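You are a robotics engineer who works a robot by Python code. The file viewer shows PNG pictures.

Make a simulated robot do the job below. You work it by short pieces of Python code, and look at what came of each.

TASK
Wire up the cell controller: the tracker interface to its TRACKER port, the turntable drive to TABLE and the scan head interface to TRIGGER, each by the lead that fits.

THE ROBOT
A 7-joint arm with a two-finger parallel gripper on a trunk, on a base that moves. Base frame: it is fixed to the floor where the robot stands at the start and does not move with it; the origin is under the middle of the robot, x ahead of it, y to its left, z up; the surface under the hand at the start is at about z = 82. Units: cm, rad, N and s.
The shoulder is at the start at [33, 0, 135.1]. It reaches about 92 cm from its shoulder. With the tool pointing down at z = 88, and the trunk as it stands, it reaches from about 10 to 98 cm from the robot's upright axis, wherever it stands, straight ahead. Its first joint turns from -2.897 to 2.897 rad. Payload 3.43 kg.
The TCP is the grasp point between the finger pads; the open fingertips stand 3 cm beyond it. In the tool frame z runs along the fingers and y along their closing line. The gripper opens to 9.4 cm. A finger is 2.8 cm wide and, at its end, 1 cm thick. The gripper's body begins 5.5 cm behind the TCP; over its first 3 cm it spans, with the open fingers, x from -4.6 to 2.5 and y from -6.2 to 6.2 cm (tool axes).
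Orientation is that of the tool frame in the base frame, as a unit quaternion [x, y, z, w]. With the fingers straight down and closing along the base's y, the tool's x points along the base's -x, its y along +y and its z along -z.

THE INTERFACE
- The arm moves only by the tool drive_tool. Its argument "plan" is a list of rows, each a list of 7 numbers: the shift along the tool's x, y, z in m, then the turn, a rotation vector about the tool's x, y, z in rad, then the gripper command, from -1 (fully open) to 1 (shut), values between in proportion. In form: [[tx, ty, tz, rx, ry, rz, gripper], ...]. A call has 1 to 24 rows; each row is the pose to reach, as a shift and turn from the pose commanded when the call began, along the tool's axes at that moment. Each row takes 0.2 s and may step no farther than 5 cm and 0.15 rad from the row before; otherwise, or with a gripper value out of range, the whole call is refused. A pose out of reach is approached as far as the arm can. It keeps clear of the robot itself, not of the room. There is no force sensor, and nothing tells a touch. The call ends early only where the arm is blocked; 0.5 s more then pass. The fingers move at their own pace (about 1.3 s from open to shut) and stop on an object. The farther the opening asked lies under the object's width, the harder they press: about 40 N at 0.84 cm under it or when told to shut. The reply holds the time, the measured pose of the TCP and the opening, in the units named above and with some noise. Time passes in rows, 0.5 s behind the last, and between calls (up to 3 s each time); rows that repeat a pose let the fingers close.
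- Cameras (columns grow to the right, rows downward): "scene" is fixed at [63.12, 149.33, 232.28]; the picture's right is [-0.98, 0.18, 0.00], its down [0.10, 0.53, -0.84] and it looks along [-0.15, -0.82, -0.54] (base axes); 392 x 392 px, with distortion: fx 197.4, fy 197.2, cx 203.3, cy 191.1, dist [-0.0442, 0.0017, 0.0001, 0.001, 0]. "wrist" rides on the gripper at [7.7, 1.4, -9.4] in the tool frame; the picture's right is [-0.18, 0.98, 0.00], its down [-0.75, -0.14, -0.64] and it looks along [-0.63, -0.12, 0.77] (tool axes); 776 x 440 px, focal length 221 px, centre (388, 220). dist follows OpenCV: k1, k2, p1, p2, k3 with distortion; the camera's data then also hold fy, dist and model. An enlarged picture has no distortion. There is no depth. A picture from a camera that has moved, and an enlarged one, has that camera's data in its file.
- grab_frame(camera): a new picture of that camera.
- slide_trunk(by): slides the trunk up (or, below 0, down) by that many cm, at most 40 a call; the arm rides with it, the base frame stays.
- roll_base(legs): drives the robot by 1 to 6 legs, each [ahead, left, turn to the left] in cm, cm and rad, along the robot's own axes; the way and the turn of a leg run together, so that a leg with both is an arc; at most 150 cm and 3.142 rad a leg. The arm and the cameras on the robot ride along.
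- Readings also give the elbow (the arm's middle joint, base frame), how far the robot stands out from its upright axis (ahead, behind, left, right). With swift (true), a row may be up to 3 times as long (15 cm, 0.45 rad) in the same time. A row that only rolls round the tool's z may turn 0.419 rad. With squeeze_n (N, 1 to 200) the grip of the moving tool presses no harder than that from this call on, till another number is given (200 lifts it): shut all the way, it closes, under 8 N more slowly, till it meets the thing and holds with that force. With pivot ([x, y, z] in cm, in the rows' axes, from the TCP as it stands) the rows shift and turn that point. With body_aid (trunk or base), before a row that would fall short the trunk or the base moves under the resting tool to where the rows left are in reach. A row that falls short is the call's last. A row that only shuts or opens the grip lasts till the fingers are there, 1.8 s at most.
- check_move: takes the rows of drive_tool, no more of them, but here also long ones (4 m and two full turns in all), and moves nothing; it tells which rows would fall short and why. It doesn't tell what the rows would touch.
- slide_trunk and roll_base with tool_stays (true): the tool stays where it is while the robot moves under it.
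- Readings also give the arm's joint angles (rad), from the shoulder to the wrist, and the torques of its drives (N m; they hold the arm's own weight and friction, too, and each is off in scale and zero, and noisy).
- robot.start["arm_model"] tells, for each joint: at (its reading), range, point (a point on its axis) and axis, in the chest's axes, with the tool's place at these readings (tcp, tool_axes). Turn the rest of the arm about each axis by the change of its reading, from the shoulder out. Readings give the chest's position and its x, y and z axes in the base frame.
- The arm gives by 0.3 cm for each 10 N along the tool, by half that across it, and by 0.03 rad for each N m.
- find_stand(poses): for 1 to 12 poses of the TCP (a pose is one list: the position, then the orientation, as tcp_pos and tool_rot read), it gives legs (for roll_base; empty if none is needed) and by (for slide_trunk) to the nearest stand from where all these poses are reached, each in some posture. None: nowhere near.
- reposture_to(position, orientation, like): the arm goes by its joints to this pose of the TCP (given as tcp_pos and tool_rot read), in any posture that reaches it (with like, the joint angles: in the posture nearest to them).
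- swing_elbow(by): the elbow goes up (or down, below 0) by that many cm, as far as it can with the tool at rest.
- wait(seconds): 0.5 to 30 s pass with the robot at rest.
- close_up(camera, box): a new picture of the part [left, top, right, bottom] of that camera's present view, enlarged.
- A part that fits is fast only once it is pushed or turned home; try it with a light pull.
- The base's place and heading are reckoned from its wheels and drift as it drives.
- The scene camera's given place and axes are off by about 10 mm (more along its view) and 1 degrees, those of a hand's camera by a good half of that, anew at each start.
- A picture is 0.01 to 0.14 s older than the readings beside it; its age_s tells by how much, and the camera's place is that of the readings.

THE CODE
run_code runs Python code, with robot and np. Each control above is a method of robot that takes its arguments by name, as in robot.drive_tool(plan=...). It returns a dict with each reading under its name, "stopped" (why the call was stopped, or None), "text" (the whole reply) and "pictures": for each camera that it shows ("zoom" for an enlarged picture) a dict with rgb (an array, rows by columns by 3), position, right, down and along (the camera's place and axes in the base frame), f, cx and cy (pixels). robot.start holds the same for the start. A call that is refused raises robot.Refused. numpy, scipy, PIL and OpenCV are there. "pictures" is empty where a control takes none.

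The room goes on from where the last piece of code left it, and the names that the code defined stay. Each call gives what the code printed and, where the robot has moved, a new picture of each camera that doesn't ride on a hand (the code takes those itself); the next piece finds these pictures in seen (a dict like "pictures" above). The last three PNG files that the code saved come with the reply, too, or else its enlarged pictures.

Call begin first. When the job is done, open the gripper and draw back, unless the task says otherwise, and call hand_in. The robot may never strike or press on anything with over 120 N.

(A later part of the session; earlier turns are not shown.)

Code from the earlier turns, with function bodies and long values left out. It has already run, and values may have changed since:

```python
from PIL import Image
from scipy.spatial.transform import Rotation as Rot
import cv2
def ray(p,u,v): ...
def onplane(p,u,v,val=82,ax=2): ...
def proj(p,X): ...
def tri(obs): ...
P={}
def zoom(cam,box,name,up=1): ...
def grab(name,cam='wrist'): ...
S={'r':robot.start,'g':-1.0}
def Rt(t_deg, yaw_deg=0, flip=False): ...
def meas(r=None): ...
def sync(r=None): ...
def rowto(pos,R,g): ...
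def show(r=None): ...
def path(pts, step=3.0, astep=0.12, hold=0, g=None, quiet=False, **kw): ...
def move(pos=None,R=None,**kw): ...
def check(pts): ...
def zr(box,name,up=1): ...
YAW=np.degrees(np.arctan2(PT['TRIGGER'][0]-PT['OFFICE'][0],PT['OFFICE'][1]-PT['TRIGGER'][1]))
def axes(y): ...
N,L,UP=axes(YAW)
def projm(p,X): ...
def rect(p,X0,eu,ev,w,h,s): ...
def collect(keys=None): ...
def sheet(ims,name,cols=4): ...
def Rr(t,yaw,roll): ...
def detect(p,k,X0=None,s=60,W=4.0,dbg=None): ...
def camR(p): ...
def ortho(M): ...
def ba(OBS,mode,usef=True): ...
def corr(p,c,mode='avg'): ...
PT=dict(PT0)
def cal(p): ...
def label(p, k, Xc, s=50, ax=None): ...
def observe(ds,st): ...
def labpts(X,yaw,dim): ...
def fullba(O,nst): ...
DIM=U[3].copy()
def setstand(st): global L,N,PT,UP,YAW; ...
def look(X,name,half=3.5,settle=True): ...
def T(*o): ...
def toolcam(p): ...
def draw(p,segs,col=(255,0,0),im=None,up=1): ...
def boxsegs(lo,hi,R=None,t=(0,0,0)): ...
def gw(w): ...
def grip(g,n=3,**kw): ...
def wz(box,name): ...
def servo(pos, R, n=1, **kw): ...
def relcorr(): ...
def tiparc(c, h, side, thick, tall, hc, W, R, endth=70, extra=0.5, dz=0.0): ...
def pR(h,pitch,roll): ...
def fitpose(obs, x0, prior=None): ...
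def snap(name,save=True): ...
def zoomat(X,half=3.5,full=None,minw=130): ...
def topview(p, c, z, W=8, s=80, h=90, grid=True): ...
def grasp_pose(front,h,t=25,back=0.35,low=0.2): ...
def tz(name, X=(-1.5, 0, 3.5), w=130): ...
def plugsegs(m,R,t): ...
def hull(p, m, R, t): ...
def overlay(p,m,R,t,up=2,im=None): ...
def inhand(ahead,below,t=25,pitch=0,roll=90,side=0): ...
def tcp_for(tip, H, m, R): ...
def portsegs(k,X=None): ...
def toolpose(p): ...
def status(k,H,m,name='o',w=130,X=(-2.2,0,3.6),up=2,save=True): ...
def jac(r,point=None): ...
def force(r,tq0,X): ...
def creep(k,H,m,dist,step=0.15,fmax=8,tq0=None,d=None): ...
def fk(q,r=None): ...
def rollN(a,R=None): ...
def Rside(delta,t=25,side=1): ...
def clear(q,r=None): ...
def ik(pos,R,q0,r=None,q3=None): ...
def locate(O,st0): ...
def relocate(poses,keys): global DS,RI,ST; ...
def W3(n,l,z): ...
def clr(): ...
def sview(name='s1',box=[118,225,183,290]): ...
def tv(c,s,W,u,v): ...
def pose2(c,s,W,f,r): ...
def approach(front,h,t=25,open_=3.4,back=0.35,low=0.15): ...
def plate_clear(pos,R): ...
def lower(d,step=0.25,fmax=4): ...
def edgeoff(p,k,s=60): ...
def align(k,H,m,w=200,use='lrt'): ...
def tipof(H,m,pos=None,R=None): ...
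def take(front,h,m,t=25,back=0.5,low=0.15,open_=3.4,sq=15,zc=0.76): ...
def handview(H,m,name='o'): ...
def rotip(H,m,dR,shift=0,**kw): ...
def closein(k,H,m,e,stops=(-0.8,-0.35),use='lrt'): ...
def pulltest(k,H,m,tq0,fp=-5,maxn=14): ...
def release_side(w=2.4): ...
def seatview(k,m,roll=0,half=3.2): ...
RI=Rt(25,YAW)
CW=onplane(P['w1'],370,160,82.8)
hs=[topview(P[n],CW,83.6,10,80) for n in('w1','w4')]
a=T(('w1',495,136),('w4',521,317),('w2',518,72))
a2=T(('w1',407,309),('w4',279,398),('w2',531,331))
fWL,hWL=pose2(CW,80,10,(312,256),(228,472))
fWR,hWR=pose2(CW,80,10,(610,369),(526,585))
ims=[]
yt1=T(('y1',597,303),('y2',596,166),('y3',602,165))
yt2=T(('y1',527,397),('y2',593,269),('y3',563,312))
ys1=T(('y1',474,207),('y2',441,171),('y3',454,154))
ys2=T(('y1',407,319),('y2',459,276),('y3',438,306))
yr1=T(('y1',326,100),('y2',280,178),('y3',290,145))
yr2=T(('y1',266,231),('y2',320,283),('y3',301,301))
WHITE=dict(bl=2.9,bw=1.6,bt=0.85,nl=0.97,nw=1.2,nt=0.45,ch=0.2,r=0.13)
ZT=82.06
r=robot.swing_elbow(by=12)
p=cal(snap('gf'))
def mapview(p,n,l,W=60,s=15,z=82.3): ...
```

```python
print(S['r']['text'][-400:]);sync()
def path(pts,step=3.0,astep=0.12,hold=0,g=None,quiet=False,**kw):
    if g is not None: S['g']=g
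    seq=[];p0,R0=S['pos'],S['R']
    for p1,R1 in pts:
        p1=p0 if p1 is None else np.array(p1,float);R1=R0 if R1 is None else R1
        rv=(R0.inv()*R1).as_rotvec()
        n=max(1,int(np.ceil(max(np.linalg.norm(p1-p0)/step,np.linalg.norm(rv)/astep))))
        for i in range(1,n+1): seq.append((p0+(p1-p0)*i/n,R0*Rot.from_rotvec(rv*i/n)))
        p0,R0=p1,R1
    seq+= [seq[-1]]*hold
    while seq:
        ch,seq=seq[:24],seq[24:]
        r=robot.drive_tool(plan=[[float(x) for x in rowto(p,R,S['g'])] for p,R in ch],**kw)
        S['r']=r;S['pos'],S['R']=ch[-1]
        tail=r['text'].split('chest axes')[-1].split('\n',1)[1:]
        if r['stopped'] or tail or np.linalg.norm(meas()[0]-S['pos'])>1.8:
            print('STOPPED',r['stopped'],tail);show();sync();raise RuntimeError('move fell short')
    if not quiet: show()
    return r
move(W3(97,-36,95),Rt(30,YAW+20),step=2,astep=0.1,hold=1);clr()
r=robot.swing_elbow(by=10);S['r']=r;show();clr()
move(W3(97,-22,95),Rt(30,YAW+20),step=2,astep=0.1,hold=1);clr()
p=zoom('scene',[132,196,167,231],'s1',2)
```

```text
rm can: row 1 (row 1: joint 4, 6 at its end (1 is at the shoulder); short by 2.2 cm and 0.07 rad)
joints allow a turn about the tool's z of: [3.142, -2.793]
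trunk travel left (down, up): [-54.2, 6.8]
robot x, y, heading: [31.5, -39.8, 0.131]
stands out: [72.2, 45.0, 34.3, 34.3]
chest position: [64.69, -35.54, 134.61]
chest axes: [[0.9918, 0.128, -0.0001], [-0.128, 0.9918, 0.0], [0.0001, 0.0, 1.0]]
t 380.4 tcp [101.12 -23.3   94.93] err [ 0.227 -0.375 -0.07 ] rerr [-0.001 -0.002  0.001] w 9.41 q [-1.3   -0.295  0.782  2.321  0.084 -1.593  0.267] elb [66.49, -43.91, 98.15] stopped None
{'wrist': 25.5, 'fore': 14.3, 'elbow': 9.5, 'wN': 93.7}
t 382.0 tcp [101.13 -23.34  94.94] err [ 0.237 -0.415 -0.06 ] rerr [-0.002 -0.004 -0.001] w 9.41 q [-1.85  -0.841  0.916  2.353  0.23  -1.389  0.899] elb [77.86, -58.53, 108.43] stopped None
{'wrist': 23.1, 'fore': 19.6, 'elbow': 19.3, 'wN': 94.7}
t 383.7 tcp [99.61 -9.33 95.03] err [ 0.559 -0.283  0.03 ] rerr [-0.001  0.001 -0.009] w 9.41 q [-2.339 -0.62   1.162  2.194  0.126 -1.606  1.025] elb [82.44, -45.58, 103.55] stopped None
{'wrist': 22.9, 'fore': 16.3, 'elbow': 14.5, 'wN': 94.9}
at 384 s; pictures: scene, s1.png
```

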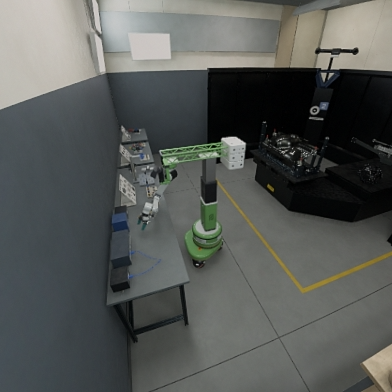

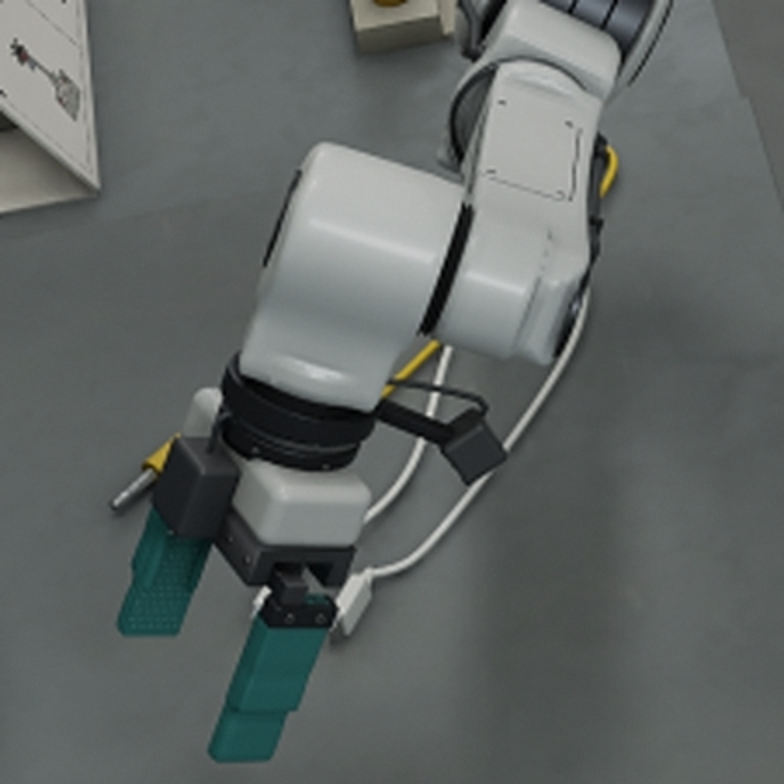

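```python
_path=path
def path(pts,**kw):
    p0=S['pos'].copy();r=_path(pts,**kw)
    if np.linalg.norm(S['pos']-p0)>1.5:
        p,R=meas();S['pos']=S['pos']+0.35*(p-S['pos']);S['R']=Rot.from_rotvec(0.3*(R*S['R'].inv()).as_rotvec())*S['R']
    return r
move(W3(95,-22,98),Rt(30,YAW+10),hold=1)
q0=np.array(S['r']['joint angles']);pos,R=meas()
q1,e=ik(pos,R,np.array([-1.6,0.7,1.4,2.0,-0.6,-1.4,0.]));print(q1,e)
for a in np.linspace(0,1,7):
    q=q0+(q1-q0)*a;ax,pt,tc,Rf=fk(q);print(np.round([tc@N,tc@L,tc[2]],1),np.round(pt[3]),{k:float(v) for k,v in clear(q).items()})
```

```text
t 384.6 tcp [97.65 -9.75 97.97] err [ 0.581 -0.44  -0.03 ] rerr [ 0.002  0.    -0.005] w 9.41 q [-2.4   -0.546  1.218  2.265  0.042 -1.81   1.143] elb [81.44, -43.22, 102.28] stopped None
[-1.984  0.653  1.583  2.123 -0.663 -1.473 -0.116] 1.4355209966274297e-05
[ 95.5 -22.5  98. ] [ 82. -43. 102.] {'wrist': 25.6, 'fore': 16.4, 'elbow': 13.2, 'wN': 92.3}
[ 95.7 -21.5  98.2] [ 76. -40.  99.] {'wrist': 26.0, 'fore': 14.6, 'elbow': 10.3, 'wN': 92.2}
[ 96.2 -21.2  98.4] [ 71. -36.  98.] {'wrist': 26.7, 'fore': 13.9, 'elbow': 8.8, 'wN': 91.9}
[ 96.5 -21.4  98.4] [ 66. -31.  98.] {'wrist': 27.5, 'fore': 14.3, 'elbow': 8.6, 'wN': 91.4}
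[ 96.6 -21.9  98.3] [ 62. -26.  99.] {'wrist': 28.4, 'fore': 15.7, 'elbow': 9.8, 'wN': 90.8}
[ 96.3 -22.4  98.1] [ 58. -20. 101.] {'wrist': 29.3, 'fore': 18.0, 'elbow': 12.3, 'wN': 90.2}
[ 95.5 -22.5  98. ] [ 56. -14. 105.] {'wrist': 29.5, 'fore': 20.9, 'elbow': 16.1, 'wN': 89.7}
at 385 s; pictures: scene
```

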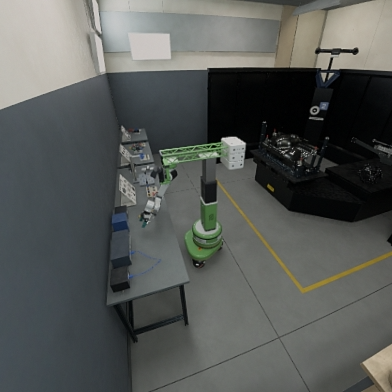

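```python
r=robot.reposture_to(position=[float(x) for x in pos],orientation=[float(x) for x in R.as_quat()],like=[float(x) for x in q1]);sync(r);show();clr()
zoom('scene',[132,196,167,231],'s1',2)
grip(gw(3.0),n=0,quiet=True)
move(W3(95,-33,92),Rt(20,60),step=2,astep=0.1,hold=1);clr()
c=np.r_[fWL,0];p=look(c+UP*82.8,'w5',4)
Image.fromarray(topview(p,c,ZT+1.55,10,80)).save('o.png');
```

```text
t 388.0 tcp [97.64 -9.77 97.96] err [0. 0. 0.] rerr [0. 0. 0.] w 9.41 q [-1.984  0.651  1.585  2.128 -0.656 -1.473 -0.12 ] elb [56.36, -14.38, 105.09] stopped None
{'wrist': 29.5, 'fore': 20.8, 'elbow': 16.1, 'wN': 89.6}
t 392.1 tcp [ 98.39 -20.42  91.97] err [-0.126 -0.205 -0.03 ] rerr [-0.003  0.002 -0.002] w 3.04 q [-1.878  0.304  1.719  2.182 -0.058 -1.887 -0.827] elb [63.52, -24.23, 98.95] stopped None
{'wrist': 24.5, 'fore': 15.0, 'elbow': 10.0, 'wN': 95.1}
at 393 s; pictures: scene, s1.png, w5.png, o.png
```

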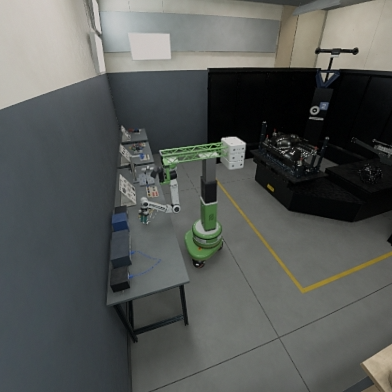

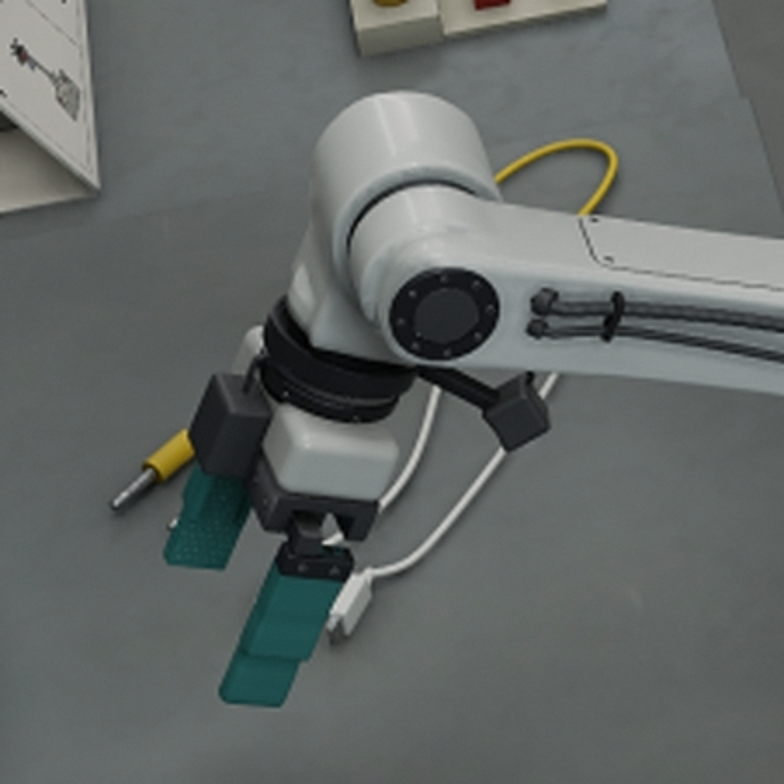

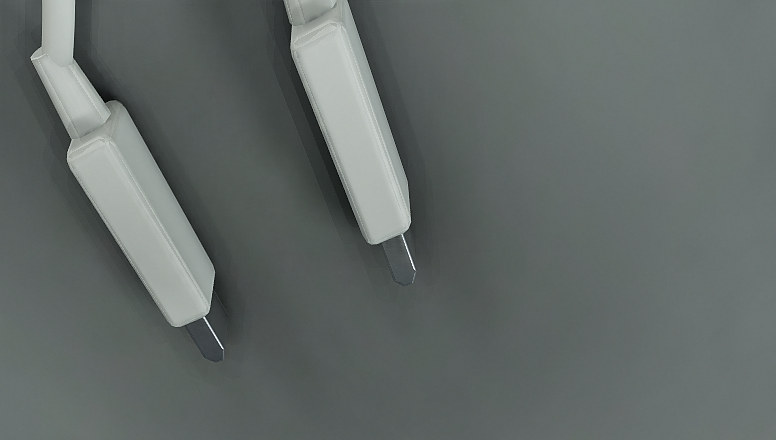

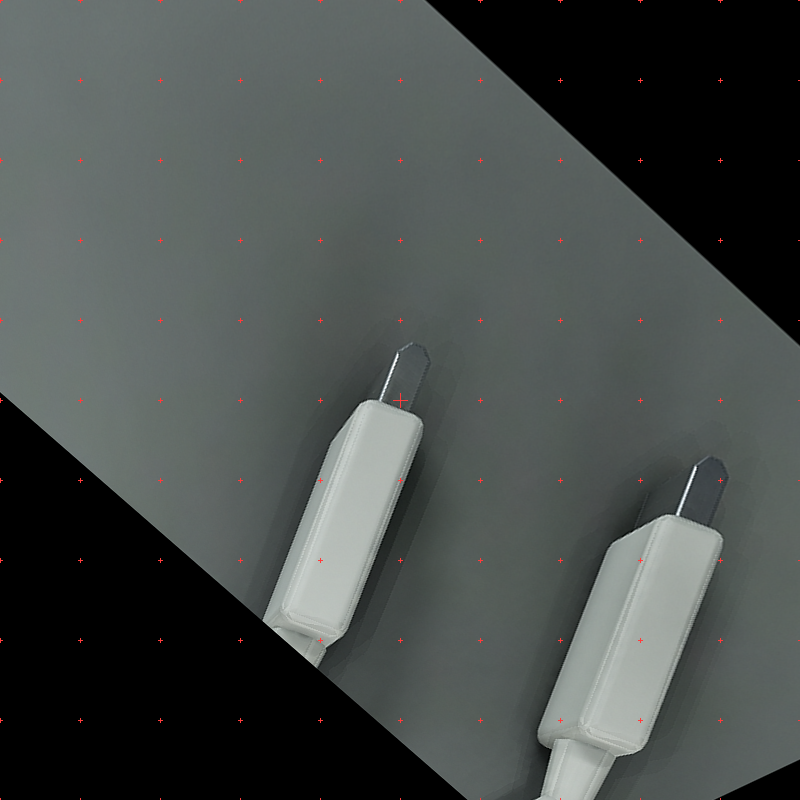

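```python
fWL,hWL=pose2(c,80,10,(394,406),(310,622))
approach(fWL,hWL,open_=2.8,back=0.5,low=0.2);clr()
p=tz('g1',X=(-1.3,0,3.4),w=130);tt,R=toolpose(p)
ah=(np.r_[fWL,0]-tt)@axes(hWL)[0];sd=(np.r_[fWL,0]-tt)@axes(hWL)[1];be=tt[2]-(ZT+.8);print(ah,sd,be,(Rt(25,hWL).inv()*R).as_rotvec())
im=overlay(toolcam(p),WHITE,*inhand(ah,be,side=sd),up=3);Image.fromarray(im[:1200,650:1750]).save('o.png')
```

```text
front [ 96.423 -23.109] heading 68.7 len 2.9
t 396.9 tcp [ 95.28 -25.86  85.76] err [-0.043  0.08   0.189] rerr [-0.005  0.001 -0.004] w 2.85 q [-1.981  0.417  2.152  2.152  0.07  -1.792 -1.283] elb [61.01, -22.6, 99.89] stopped None
{'wrist': 17.3, 'fore': 13.1, 'elbow': 10.9, 'wN': 92.8}
2.9906736416349946 -0.13591785877367557 2.8758946226485165 [0.003 0.005 0.004]
at 397 s; pictures: scene, o.png
```

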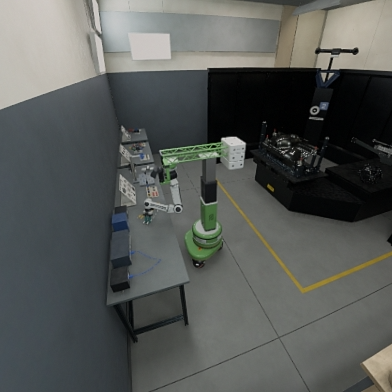

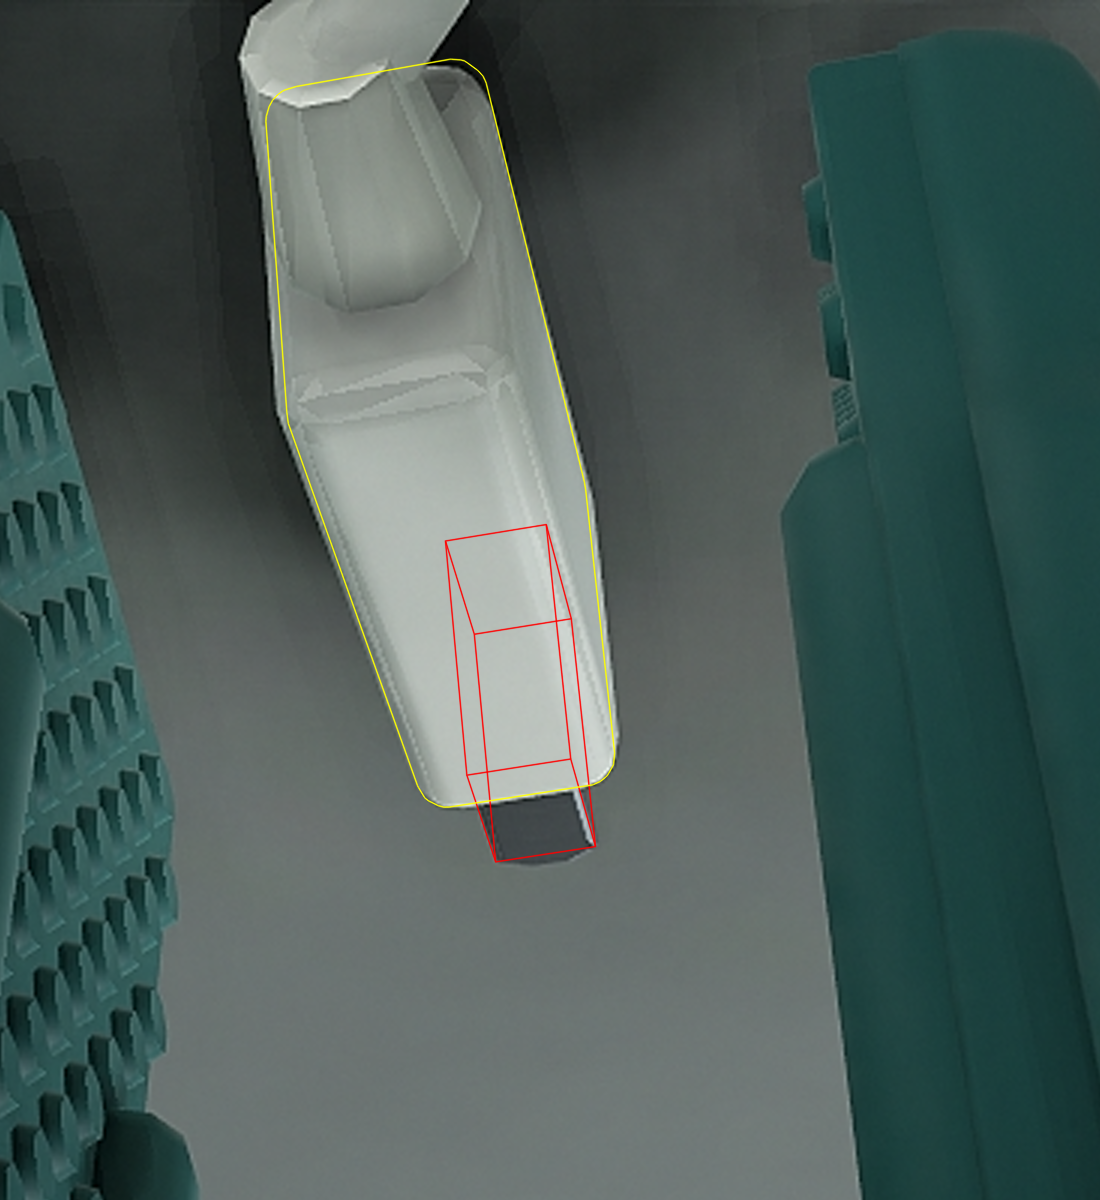

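```python
WHITE['bt']=0.9
move(S['pos']-UP*0.15-axes(hWL)[1]*0.1,hold=1)
def preview(front,h,m,zc=.8):
    p=tz('g1',X=(-1.3,0,3.4),w=130);tt,R=toolpose(p)
    ah=(np.r_[front,0]-tt)@axes(h)[0];sd=(np.r_[front,0]-tt)@axes(h)[1];be=tt[2]-(ZT+zc);print(ah,sd,be)
    return p,ah,sd,be
p1,ah,sd,be=preview(fWL,hWL,WHITE)
grip(1.0,n=4,squeeze_n=30)
move(S['pos']+UP*1.2,step=0.4,hold=1)
p2=tz('g2',X=(-1.3,0,3.4),w=130)
a=overlay(toolcam(p1),WHITE,*inhand(ah,be,side=sd),up=3);b=overlay(toolcam(p2),WHITE,*inhand(ah,be,side=-0.03),up=3)
sheet([a[:1000,800:1550],b[:1000,800:1550]],'sh',2)
```

```text
t 397.5 tcp [ 95.29 -26.02  85.54] err [-0.126 -0.044  0.119] rerr [-0.005  0.001 -0.004] w 2.85 q [-1.977  0.415  2.154  2.145  0.073 -1.787 -1.285] elb [61.01, -22.6, 99.89] stopped None
3.09109013017322 0.027804696124171357 2.631737971588578
t 399.7 tcp [ 95.31 -26.02  85.57] err [-0.106 -0.044  0.149] rerr [ 0.002  0.001 -0.005] w 0.8 q [-1.972  0.415  2.155  2.147  0.084 -1.791 -1.288] elb [60.71, -22.59, 99.82] stopped None
t 400.8 tcp [ 95.48 -25.89  86.61] err [ 0.064  0.086 -0.011] rerr [ 0.    -0.    -0.003] w 0.8 q [-1.967  0.412  2.135  2.175  0.08  -1.82  -1.272] elb [60.63, -22.71, 99.89] stopped None
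at 401 s; pictures: scene, sh.png
```

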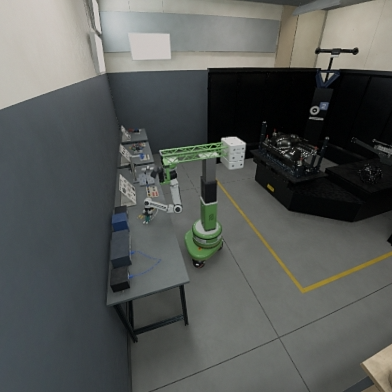

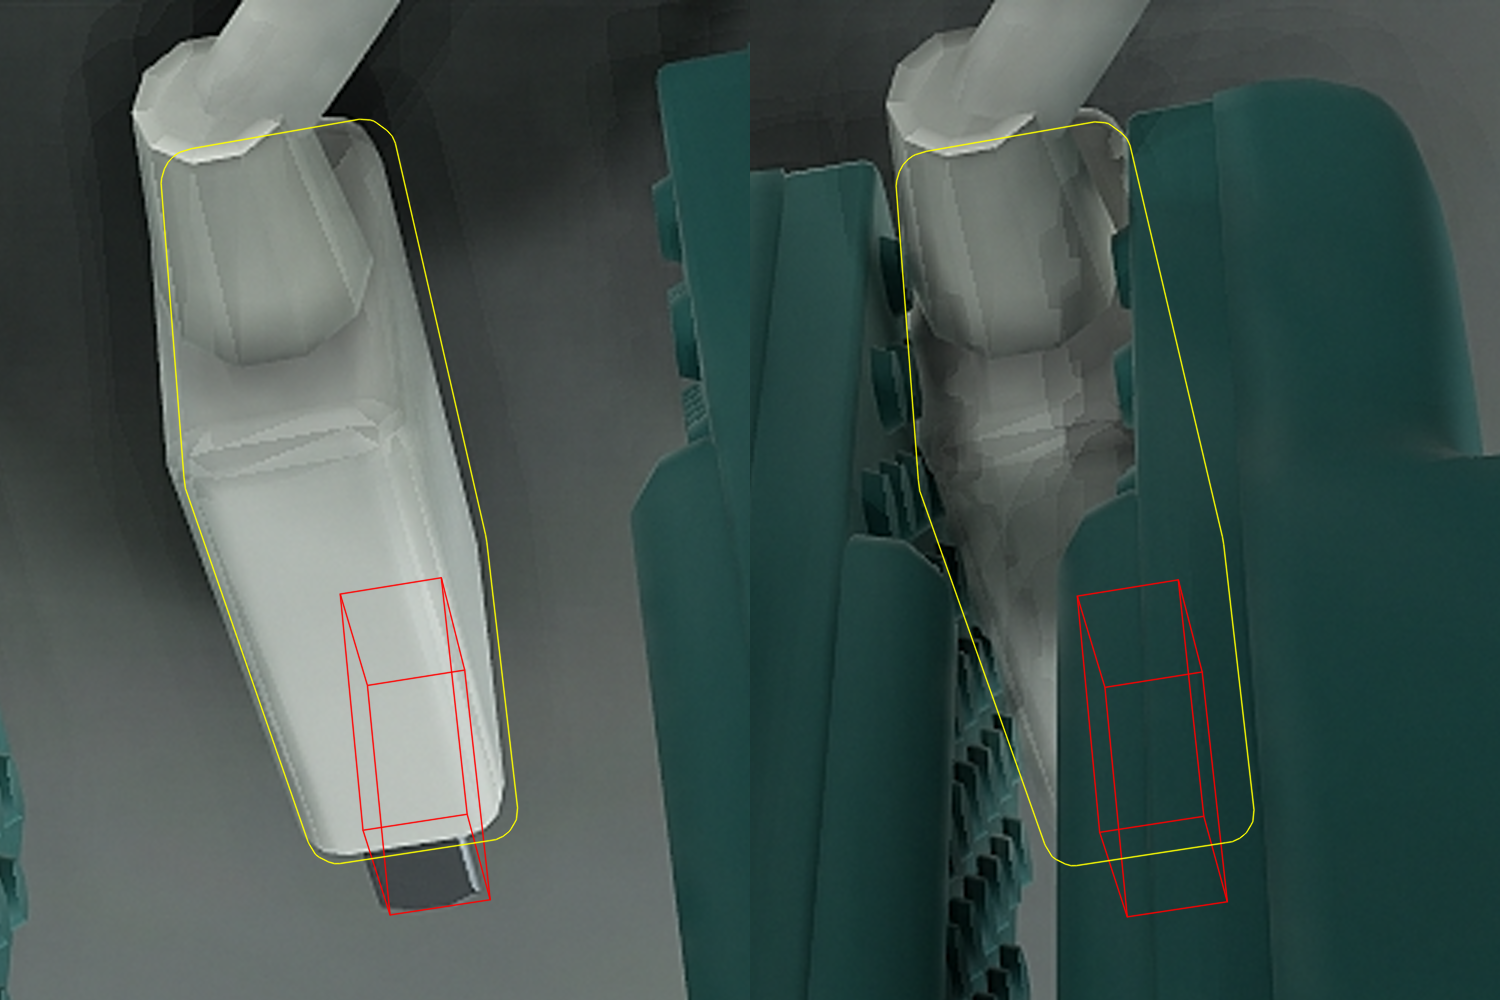

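```python
H=inhand(3.04,2.68,side=-0.015)
move(W3(91,-24,88.5),Rt(25,60),step=1.0,astep=0.06,hold=0);clr()
a=zoom('scene',[120,190,185,255],'s1')['rgb']
move(W3(90,-8,89),Rt(25,35),step=1.0,astep=0.06,hold=0);clr()
b=zoom('scene',[120,190,185,255],'s1')['rgb']
sheet([cv2.resize(i,None,fx=2,fy=2,interpolation=cv2.INTER_CUBIC) for i in (a,b)],'s1',2)
```

```text
t 404.3 tcp [ 93.39 -11.67  88.68] err [0.023 0.149 0.18 ] rerr [-0.     0.003  0.003] w 0.8 q [-2.058  0.607  1.888  2.112 -0.237 -1.599 -0.941] elb [56.04, -17.12, 103.76] stopped None
{'wrist': 20.3, 'fore': 16.8, 'elbow': 14.6, 'wN': 89.9}
t 407.9 tcp [90.31  3.86 89.  ] err [ 0.04 -0.05  0.  ] rerr [-0.     0.005  0.001] w 0.8 q [-2.044  0.902  1.726  1.742 -0.773 -1.138 -0.267] elb [51.59, -9.86, 111.06] stopped None
{'wrist': 21.3, 'fore': 22.2, 'elbow': 22.3, 'wN': 87.2}
at 408 s; pictures: scene, s1.png
```

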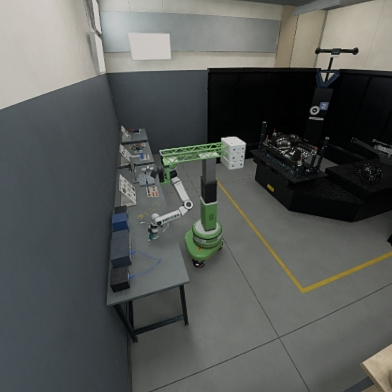

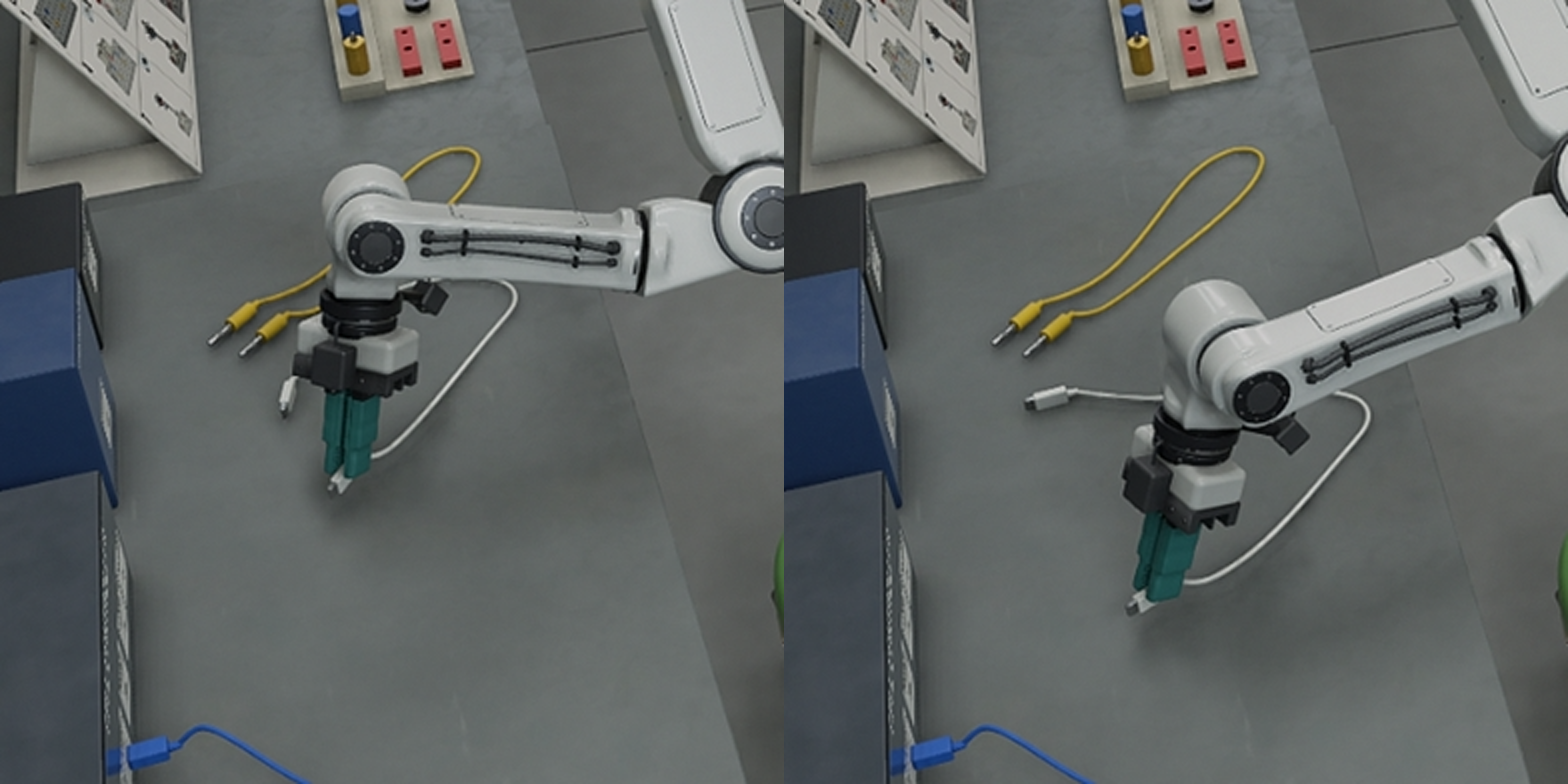

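```python
RS=Rside(2.6)
pre=tcp_for(PT['TABLE']-N*2.0,H,WHITE,RS);print(pre@N,pre@L,plate_clear(pre,RS))
move(W3(95,-5,93),RI,step=1.2,astep=0.08,quiet=True)
r=robot.swing_elbow(by=-6);S['r']=r;show()
move(W3(98,-5,93.5),rollN(45),step=1.5,astep=0.08,quiet=True)
move(W3(100,-5,93),RS,step=1.5,astep=0.08,hold=1);clr()
move(pre+UP*2.5,RS,step=1,hold=1);clr()
sview(box=[118,195,193,270]);handview(H,WHITE)
```

```text
104.62767241455127 -5.841728464883791 0.4
t 410.7 tcp [94.82  7.69 93.03] err [-0.001  0.124  0.002] rerr [-0.001 -0.001 -0.001] w 0.8 q [-1.857  0.822  1.388  1.503 -1.007 -1.267  0.482] elb [56.78, -8.92, 109.86] stopped None
t 415.5 tcp [99.83  8.24 92.95] err [ 0.041  0.04  -0.05 ] rerr [ 0.004  0.002 -0.001] w 0.8 q [-1.745  0.682  1.859  1.723  0.894 -1.278 -0.047] elb [61.48, -13.13, 105.32] stopped None
{'wrist': 8.1, 'fore': 15.5, 'elbow': 16.2, 'wN': 96.0}
t 417.1 tcp [104.57   7.83  89.17] err [ 0.083 -0.144 -0.082] rerr [-0.004  0.002  0.   ] w 0.8 q [-1.496  0.623  1.691  1.482  0.939 -1.253 -0.133] elb [67.41, -14.09, 104.28] stopped None
{'wrist': 4.2, 'fore': 12.3, 'elbow': 15.3, 'wN': 101.5}
at 417 s; pictures: scene, s1.png, o.png
```

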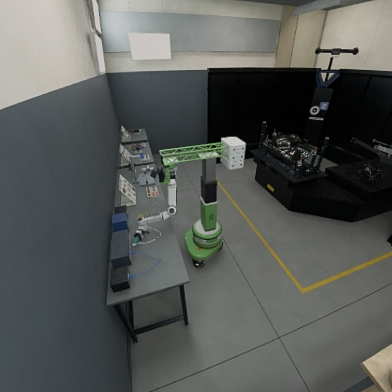

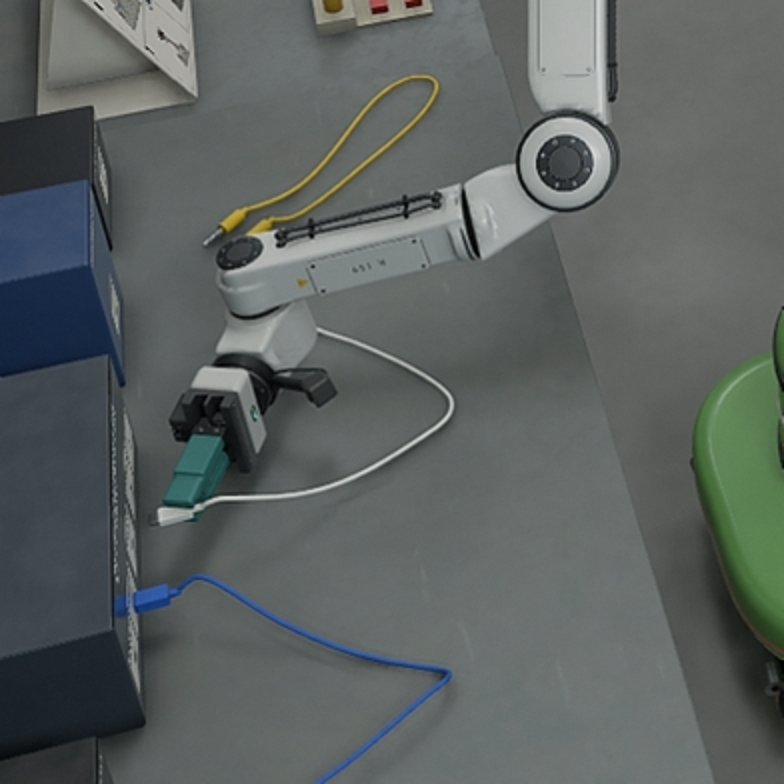

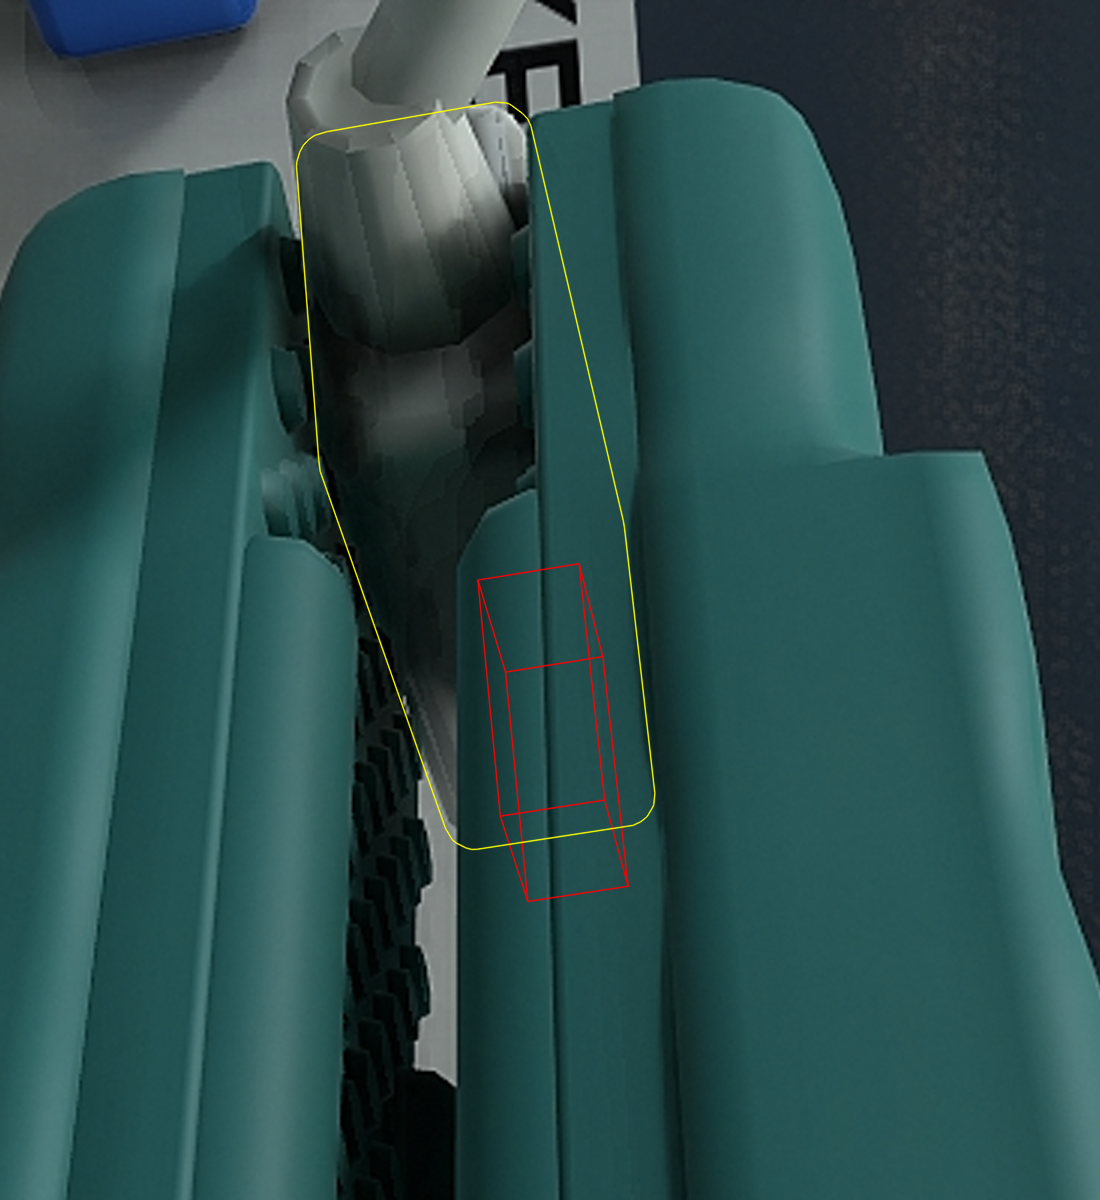

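```python
H=inhand(3.04,2.68,side=0.0)
ok=lower(2.25);clr()
e=align('TABLE',H,WHITE)
if ok:
    e=closein('TABLE',H,WHITE,e)
status('TABLE',H,WHITE,w=160);
```

```text
z 88.89 cmd 88.97 plate 2.56 [0. 0. 0.]
z 88.58 cmd 88.72 plate 2.25 [0. 0. 0.]
z 88.51 cmd 88.47 plate 2.18 [-0.4  0.1  0.5]
z 88.34 cmd 88.22 plate 2.01 [-0.   0.5 -0. ]
z 88.14 cmd 87.97 plate 1.81 [-0.1  0.2 -0.3]
z 87.82 cmd 87.72 plate 1.49 [-0.1  0.5 -0.2]
z 87.64 cmd 87.47 plate 1.31 [-0.4  0.2  0.5]
z 87.30 cmd 87.22 plate 0.97 [-0.7  0.7  0.1]
z 87.07 cmd 86.97 plate 0.74 [-1.5 -0.3  0.8]
{'wrist': 1.9, 'fore': 10.4, 'elbow': 15.0, 'wN': 102.0}
tip rel real port [-1.958 -0.005  0.46 ] raw [-1.958 -0.08   0.335] {'l': (0.075, 7), 't': (0.125, 62)}
tip rel real port [-0.846 -0.085 -0.056] raw [-0.846 -0.094 -0.022] {'l': (-0.01, 25), 'r': (0.027, 6), 't': (-0.034, 79)}
tip rel real port [-0.402  0.034 -0.017] raw [-0.402 -0.013 -0.097] {'l': (0.042, 27), 'r': (0.052, 8), 't': (0.08, 108)}
tip rel port N,L,U [-0.402 -0.013 -0.097] ypr [ -0.041   1.291 177.432] w 0.8 tq [0.77, 10.13, -8.36, 7.32, 1.27, -0.18, 0.14]
at 424 s; pictures: scene, o.png
```

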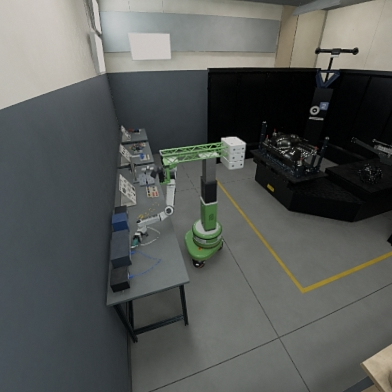

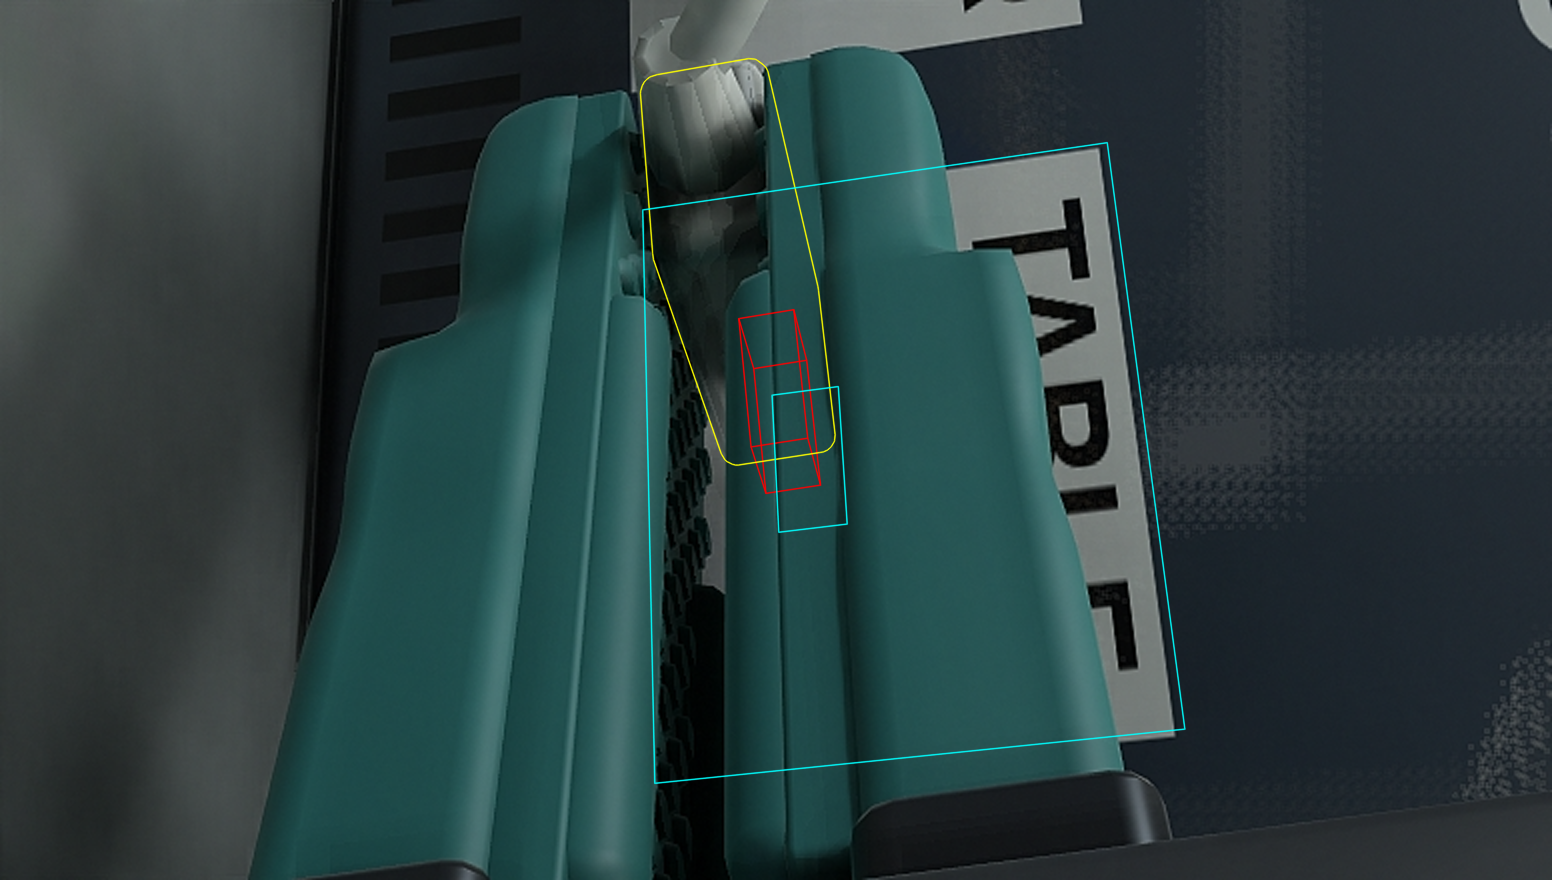

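```python
tq0=creep('TABLE',H,WHITE,1.2,step=0.12,fmax=7)
e=align('TABLE',H,WHITE);status('TABLE',H,WHITE,w=160);
```

```text
cmdN -0.20 tip [-0.148 -0.037 -0.109] F [0. 0. 0.] w 0.8
cmdN -0.08 tip [ 0.059  0.077 -0.091] F [ 0.9  0.2 -1. ] w 0.8
cmdN 0.04 tip [ 0.025 -0.03  -0.09 ] F [ 1.3 -0.1 -0.7] w 0.8
cmdN 0.16 tip [ 0.065 -0.035 -0.1  ] F [ 4.7  2.  -2.2] w 0.8
cmdN 0.28 tip [ 0.178 -0.02  -0.06 ] F [ 5.1  2.  -2.1] w 0.8
cmdN 0.40 tip [ 0.224 -0.02  -0.05 ] F [10.   5.7 -4.4] w 0.8
tip rel real port [0.193 0.03  0.043] raw [ 0.193 -0.088 -0.002] {'l': (0.122, 25), 'r': (0.114, 7), 't': (0.045, 78)}
tip rel port N,L,U [ 0.193 -0.088 -0.002] ypr [  0.075   1.111 177.432] w 0.8 tq [1.87, 11.28, -8.49, 6.64, 1.2, 1.37, 0.22]
at 427 s; pictures: scene, o.png
```

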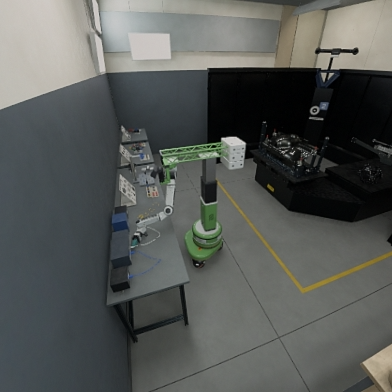

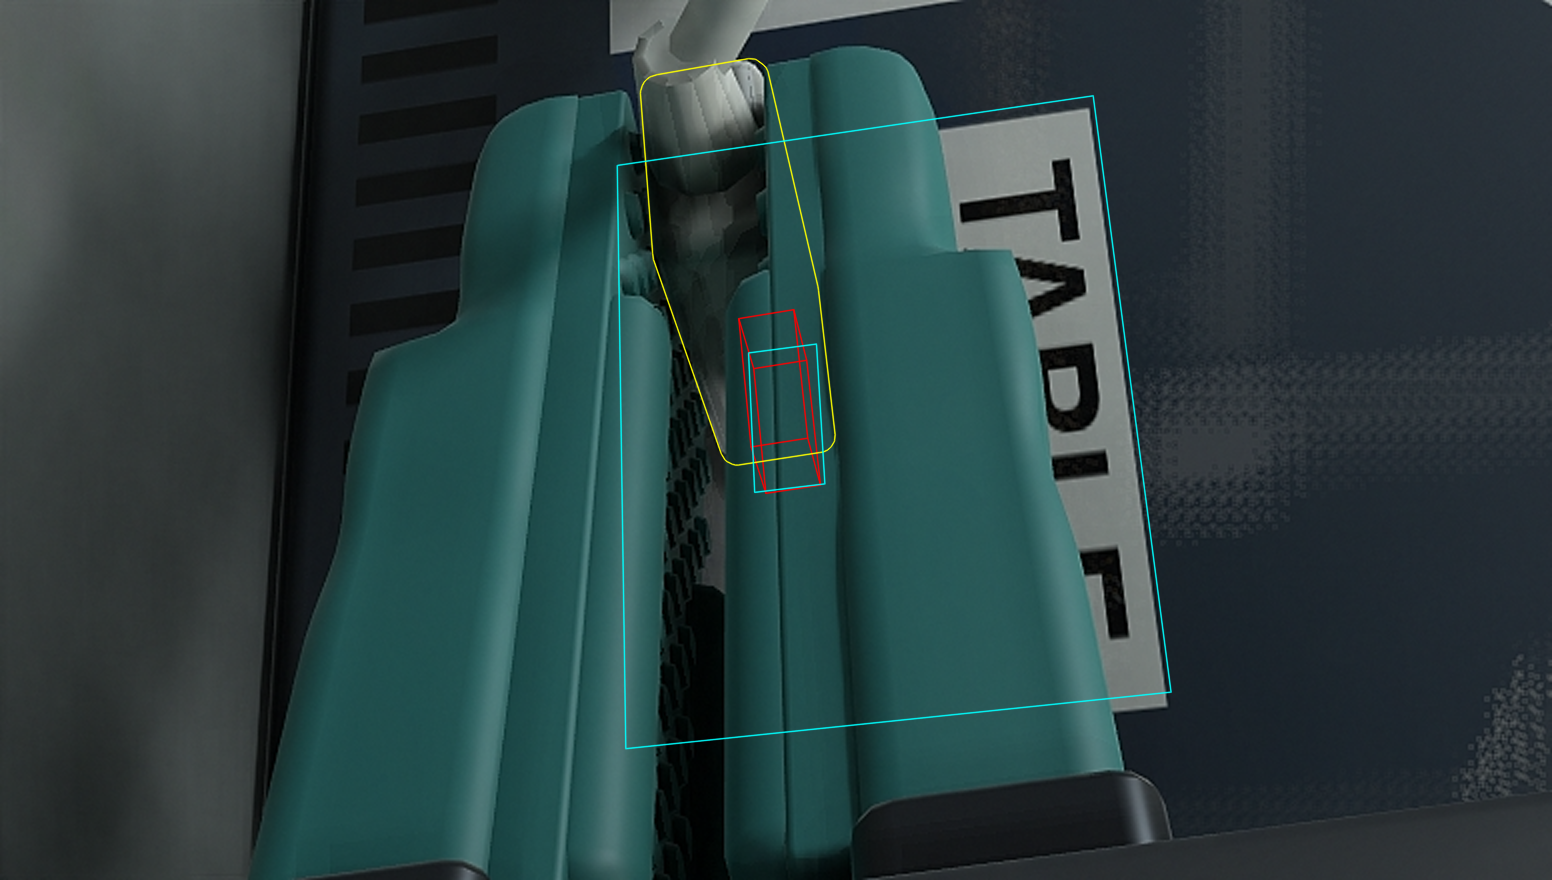

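```python
move(S['pos']-N*0.7,step=0.35,quiet=True)
move(S['pos']+UP*0.09-L*0.07+N*0.1,quiet=True,hold=1)
e=align('TABLE',H,WHITE)
tq0=creep('TABLE',H,WHITE,0.96,step=0.12,fmax=7)
e=align('TABLE',H,WHITE);status('TABLE',H,WHITE,w=160);
```

```text
tip rel real port [-0.205  0.004 -0.015] raw [-0.205 -0.045 -0.024] {'l': (0.031, 25), 'r': (0.068, 7), 't': (0.009, 77)}
cmdN -0.08 tip [-0.194 -0.036 -0.109] F [0. 0. 0.] w 0.8
cmdN 0.04 tip [ 0.038 -0.047 -0.044] F [ 2.3  0.9 -0.2] w 0.8
cmdN 0.16 tip [ 0.069 -0.041 -0.035] F [ 4.3  2.1 -0.8] w 0.8
cmdN 0.28 tip [ 0.06  -0.038 -0.1  ] F [ 5.5  2.6 -1.2] w 0.8
cmdN 0.40 tip [ 0.078 -0.051 -0.1  ] F [ 7.3  2.9 -2. ] w 0.8
tip rel real port [ 0.133 -0.     0.043] raw [ 0.133 -0.053 -0.069] {'l': (0.044, 26), 'r': (0.062, 7), 't': (0.112, 108)}
tip rel port N,L,U [ 0.133 -0.053 -0.069] ypr [  0.097   1.137 177.466] w 0.8 tq [2.31, 10.97, -8.6, 7.74, 1.47, 1.06, 0.17]
at 430 s; pictures: scene, o.png
```

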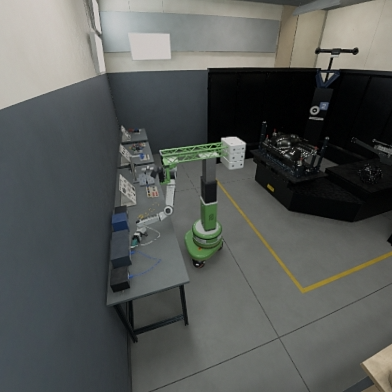

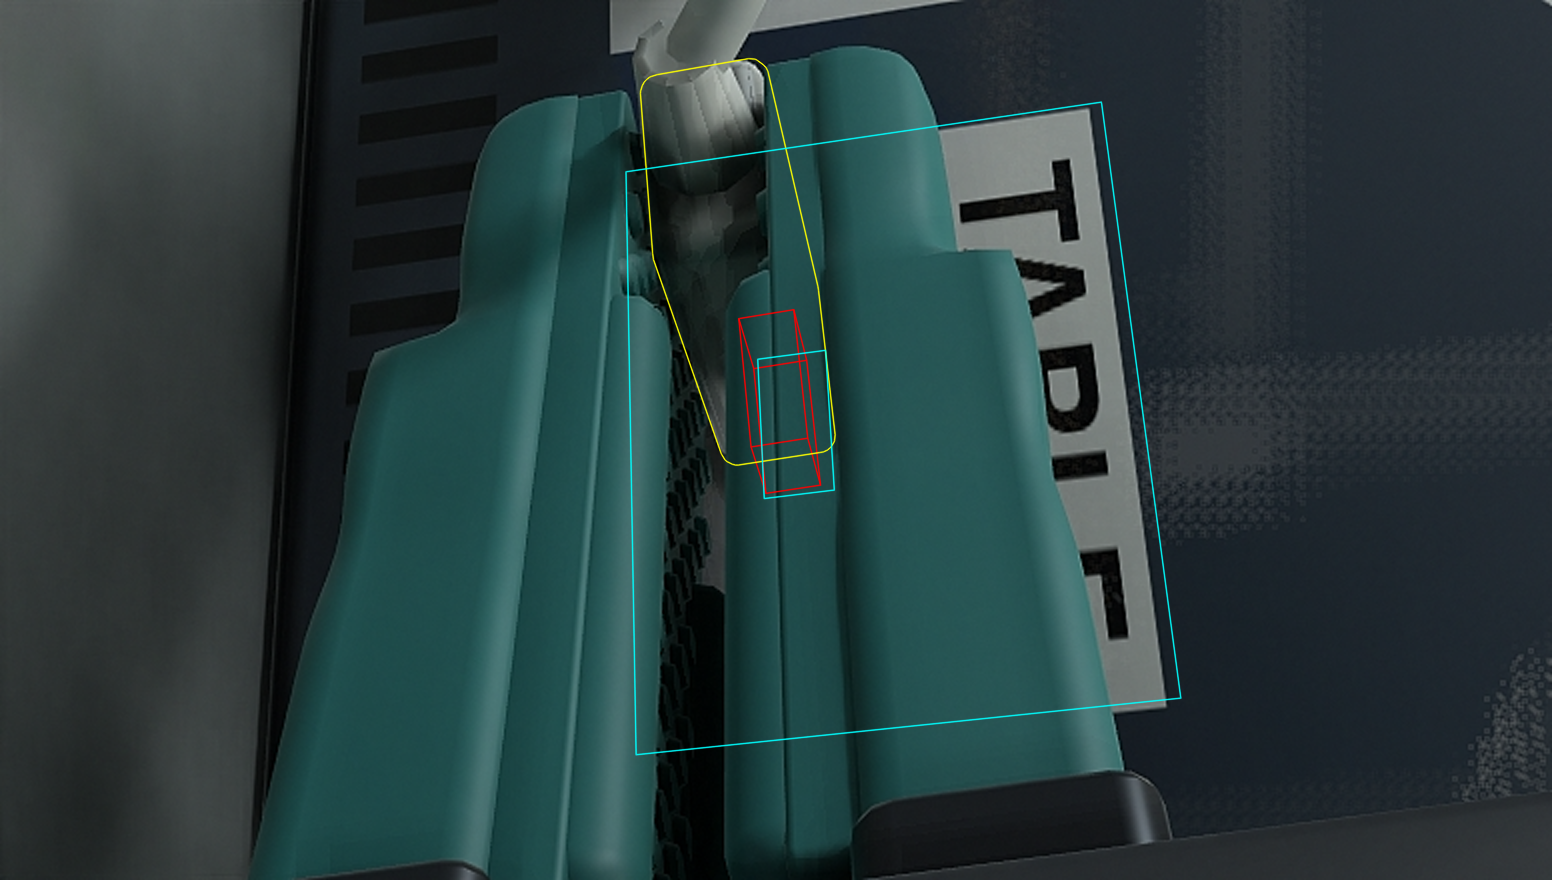

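```python
def labpos(k):
    # camera position relative to the label, in picture terms: top-left label corner in the plain wrist picture
    p=tz('_s',X=(-2.2,0,3.6),w=200);_,_,o=edgeoff(p,k)
    X=PT[k]+L*(DIM[0]-o.get('l',(0,))[0])+UP*(DIM[1]-o.get('t',(0,))[0]);uv=proj(p,X)
    return np.round((uv-[p['cx'],p['cy']])/p['f']*17,3)
def nudge(k,H,m,d,tq0):
    r=move(S['pos']+N*d[0]+L*d[1]+UP*d[2],quiet=True);t,R=meas();tip=tipof(H,m,t,R);F=force(r,tq0,tip)
    print(d,'depth %.2f'%((tip-PT[k])@N),'F',np.round(F,1),'label',labpos(k));return F
print(labpos('TABLE'))
for d in[(0,-.06,0),(0,-.06,0),(0,0,.05),(0,0,.05),(0,-.05,0),(0,0,.04)]: nudge('TABLE',H,WHITE,d,tq0)
```

```text
[ 2.791 -4.326]
(0, -0.06, 0) depth 0.20 F [ 7.9  0.6 -1.7] label [ 2.787 -4.344]
(0, -0.06, 0) depth 0.22 F [ 3.6 -1.5 -0.4] label [ 2.785 -4.364]
(0, 0, 0.05) depth 0.22 F [6.4 1.1 0.4] label [ 2.79  -4.367]
(0, 0, 0.05) depth 0.23 F [5.8 0.4 0.4] label [ 2.79  -4.369]
(0, -0.05, 0) depth 0.23 F [ 5.3 -0.4  0.9] label [ 2.789 -4.37 ]
(0, 0, 0.04) depth 0.23 F [ 2.8 -2.   2.2] label [ 2.788 -4.37 ]
at 432 s; pictures: scene, 820_zoom.png, 822_zoom.png, 824_zoom.png
```

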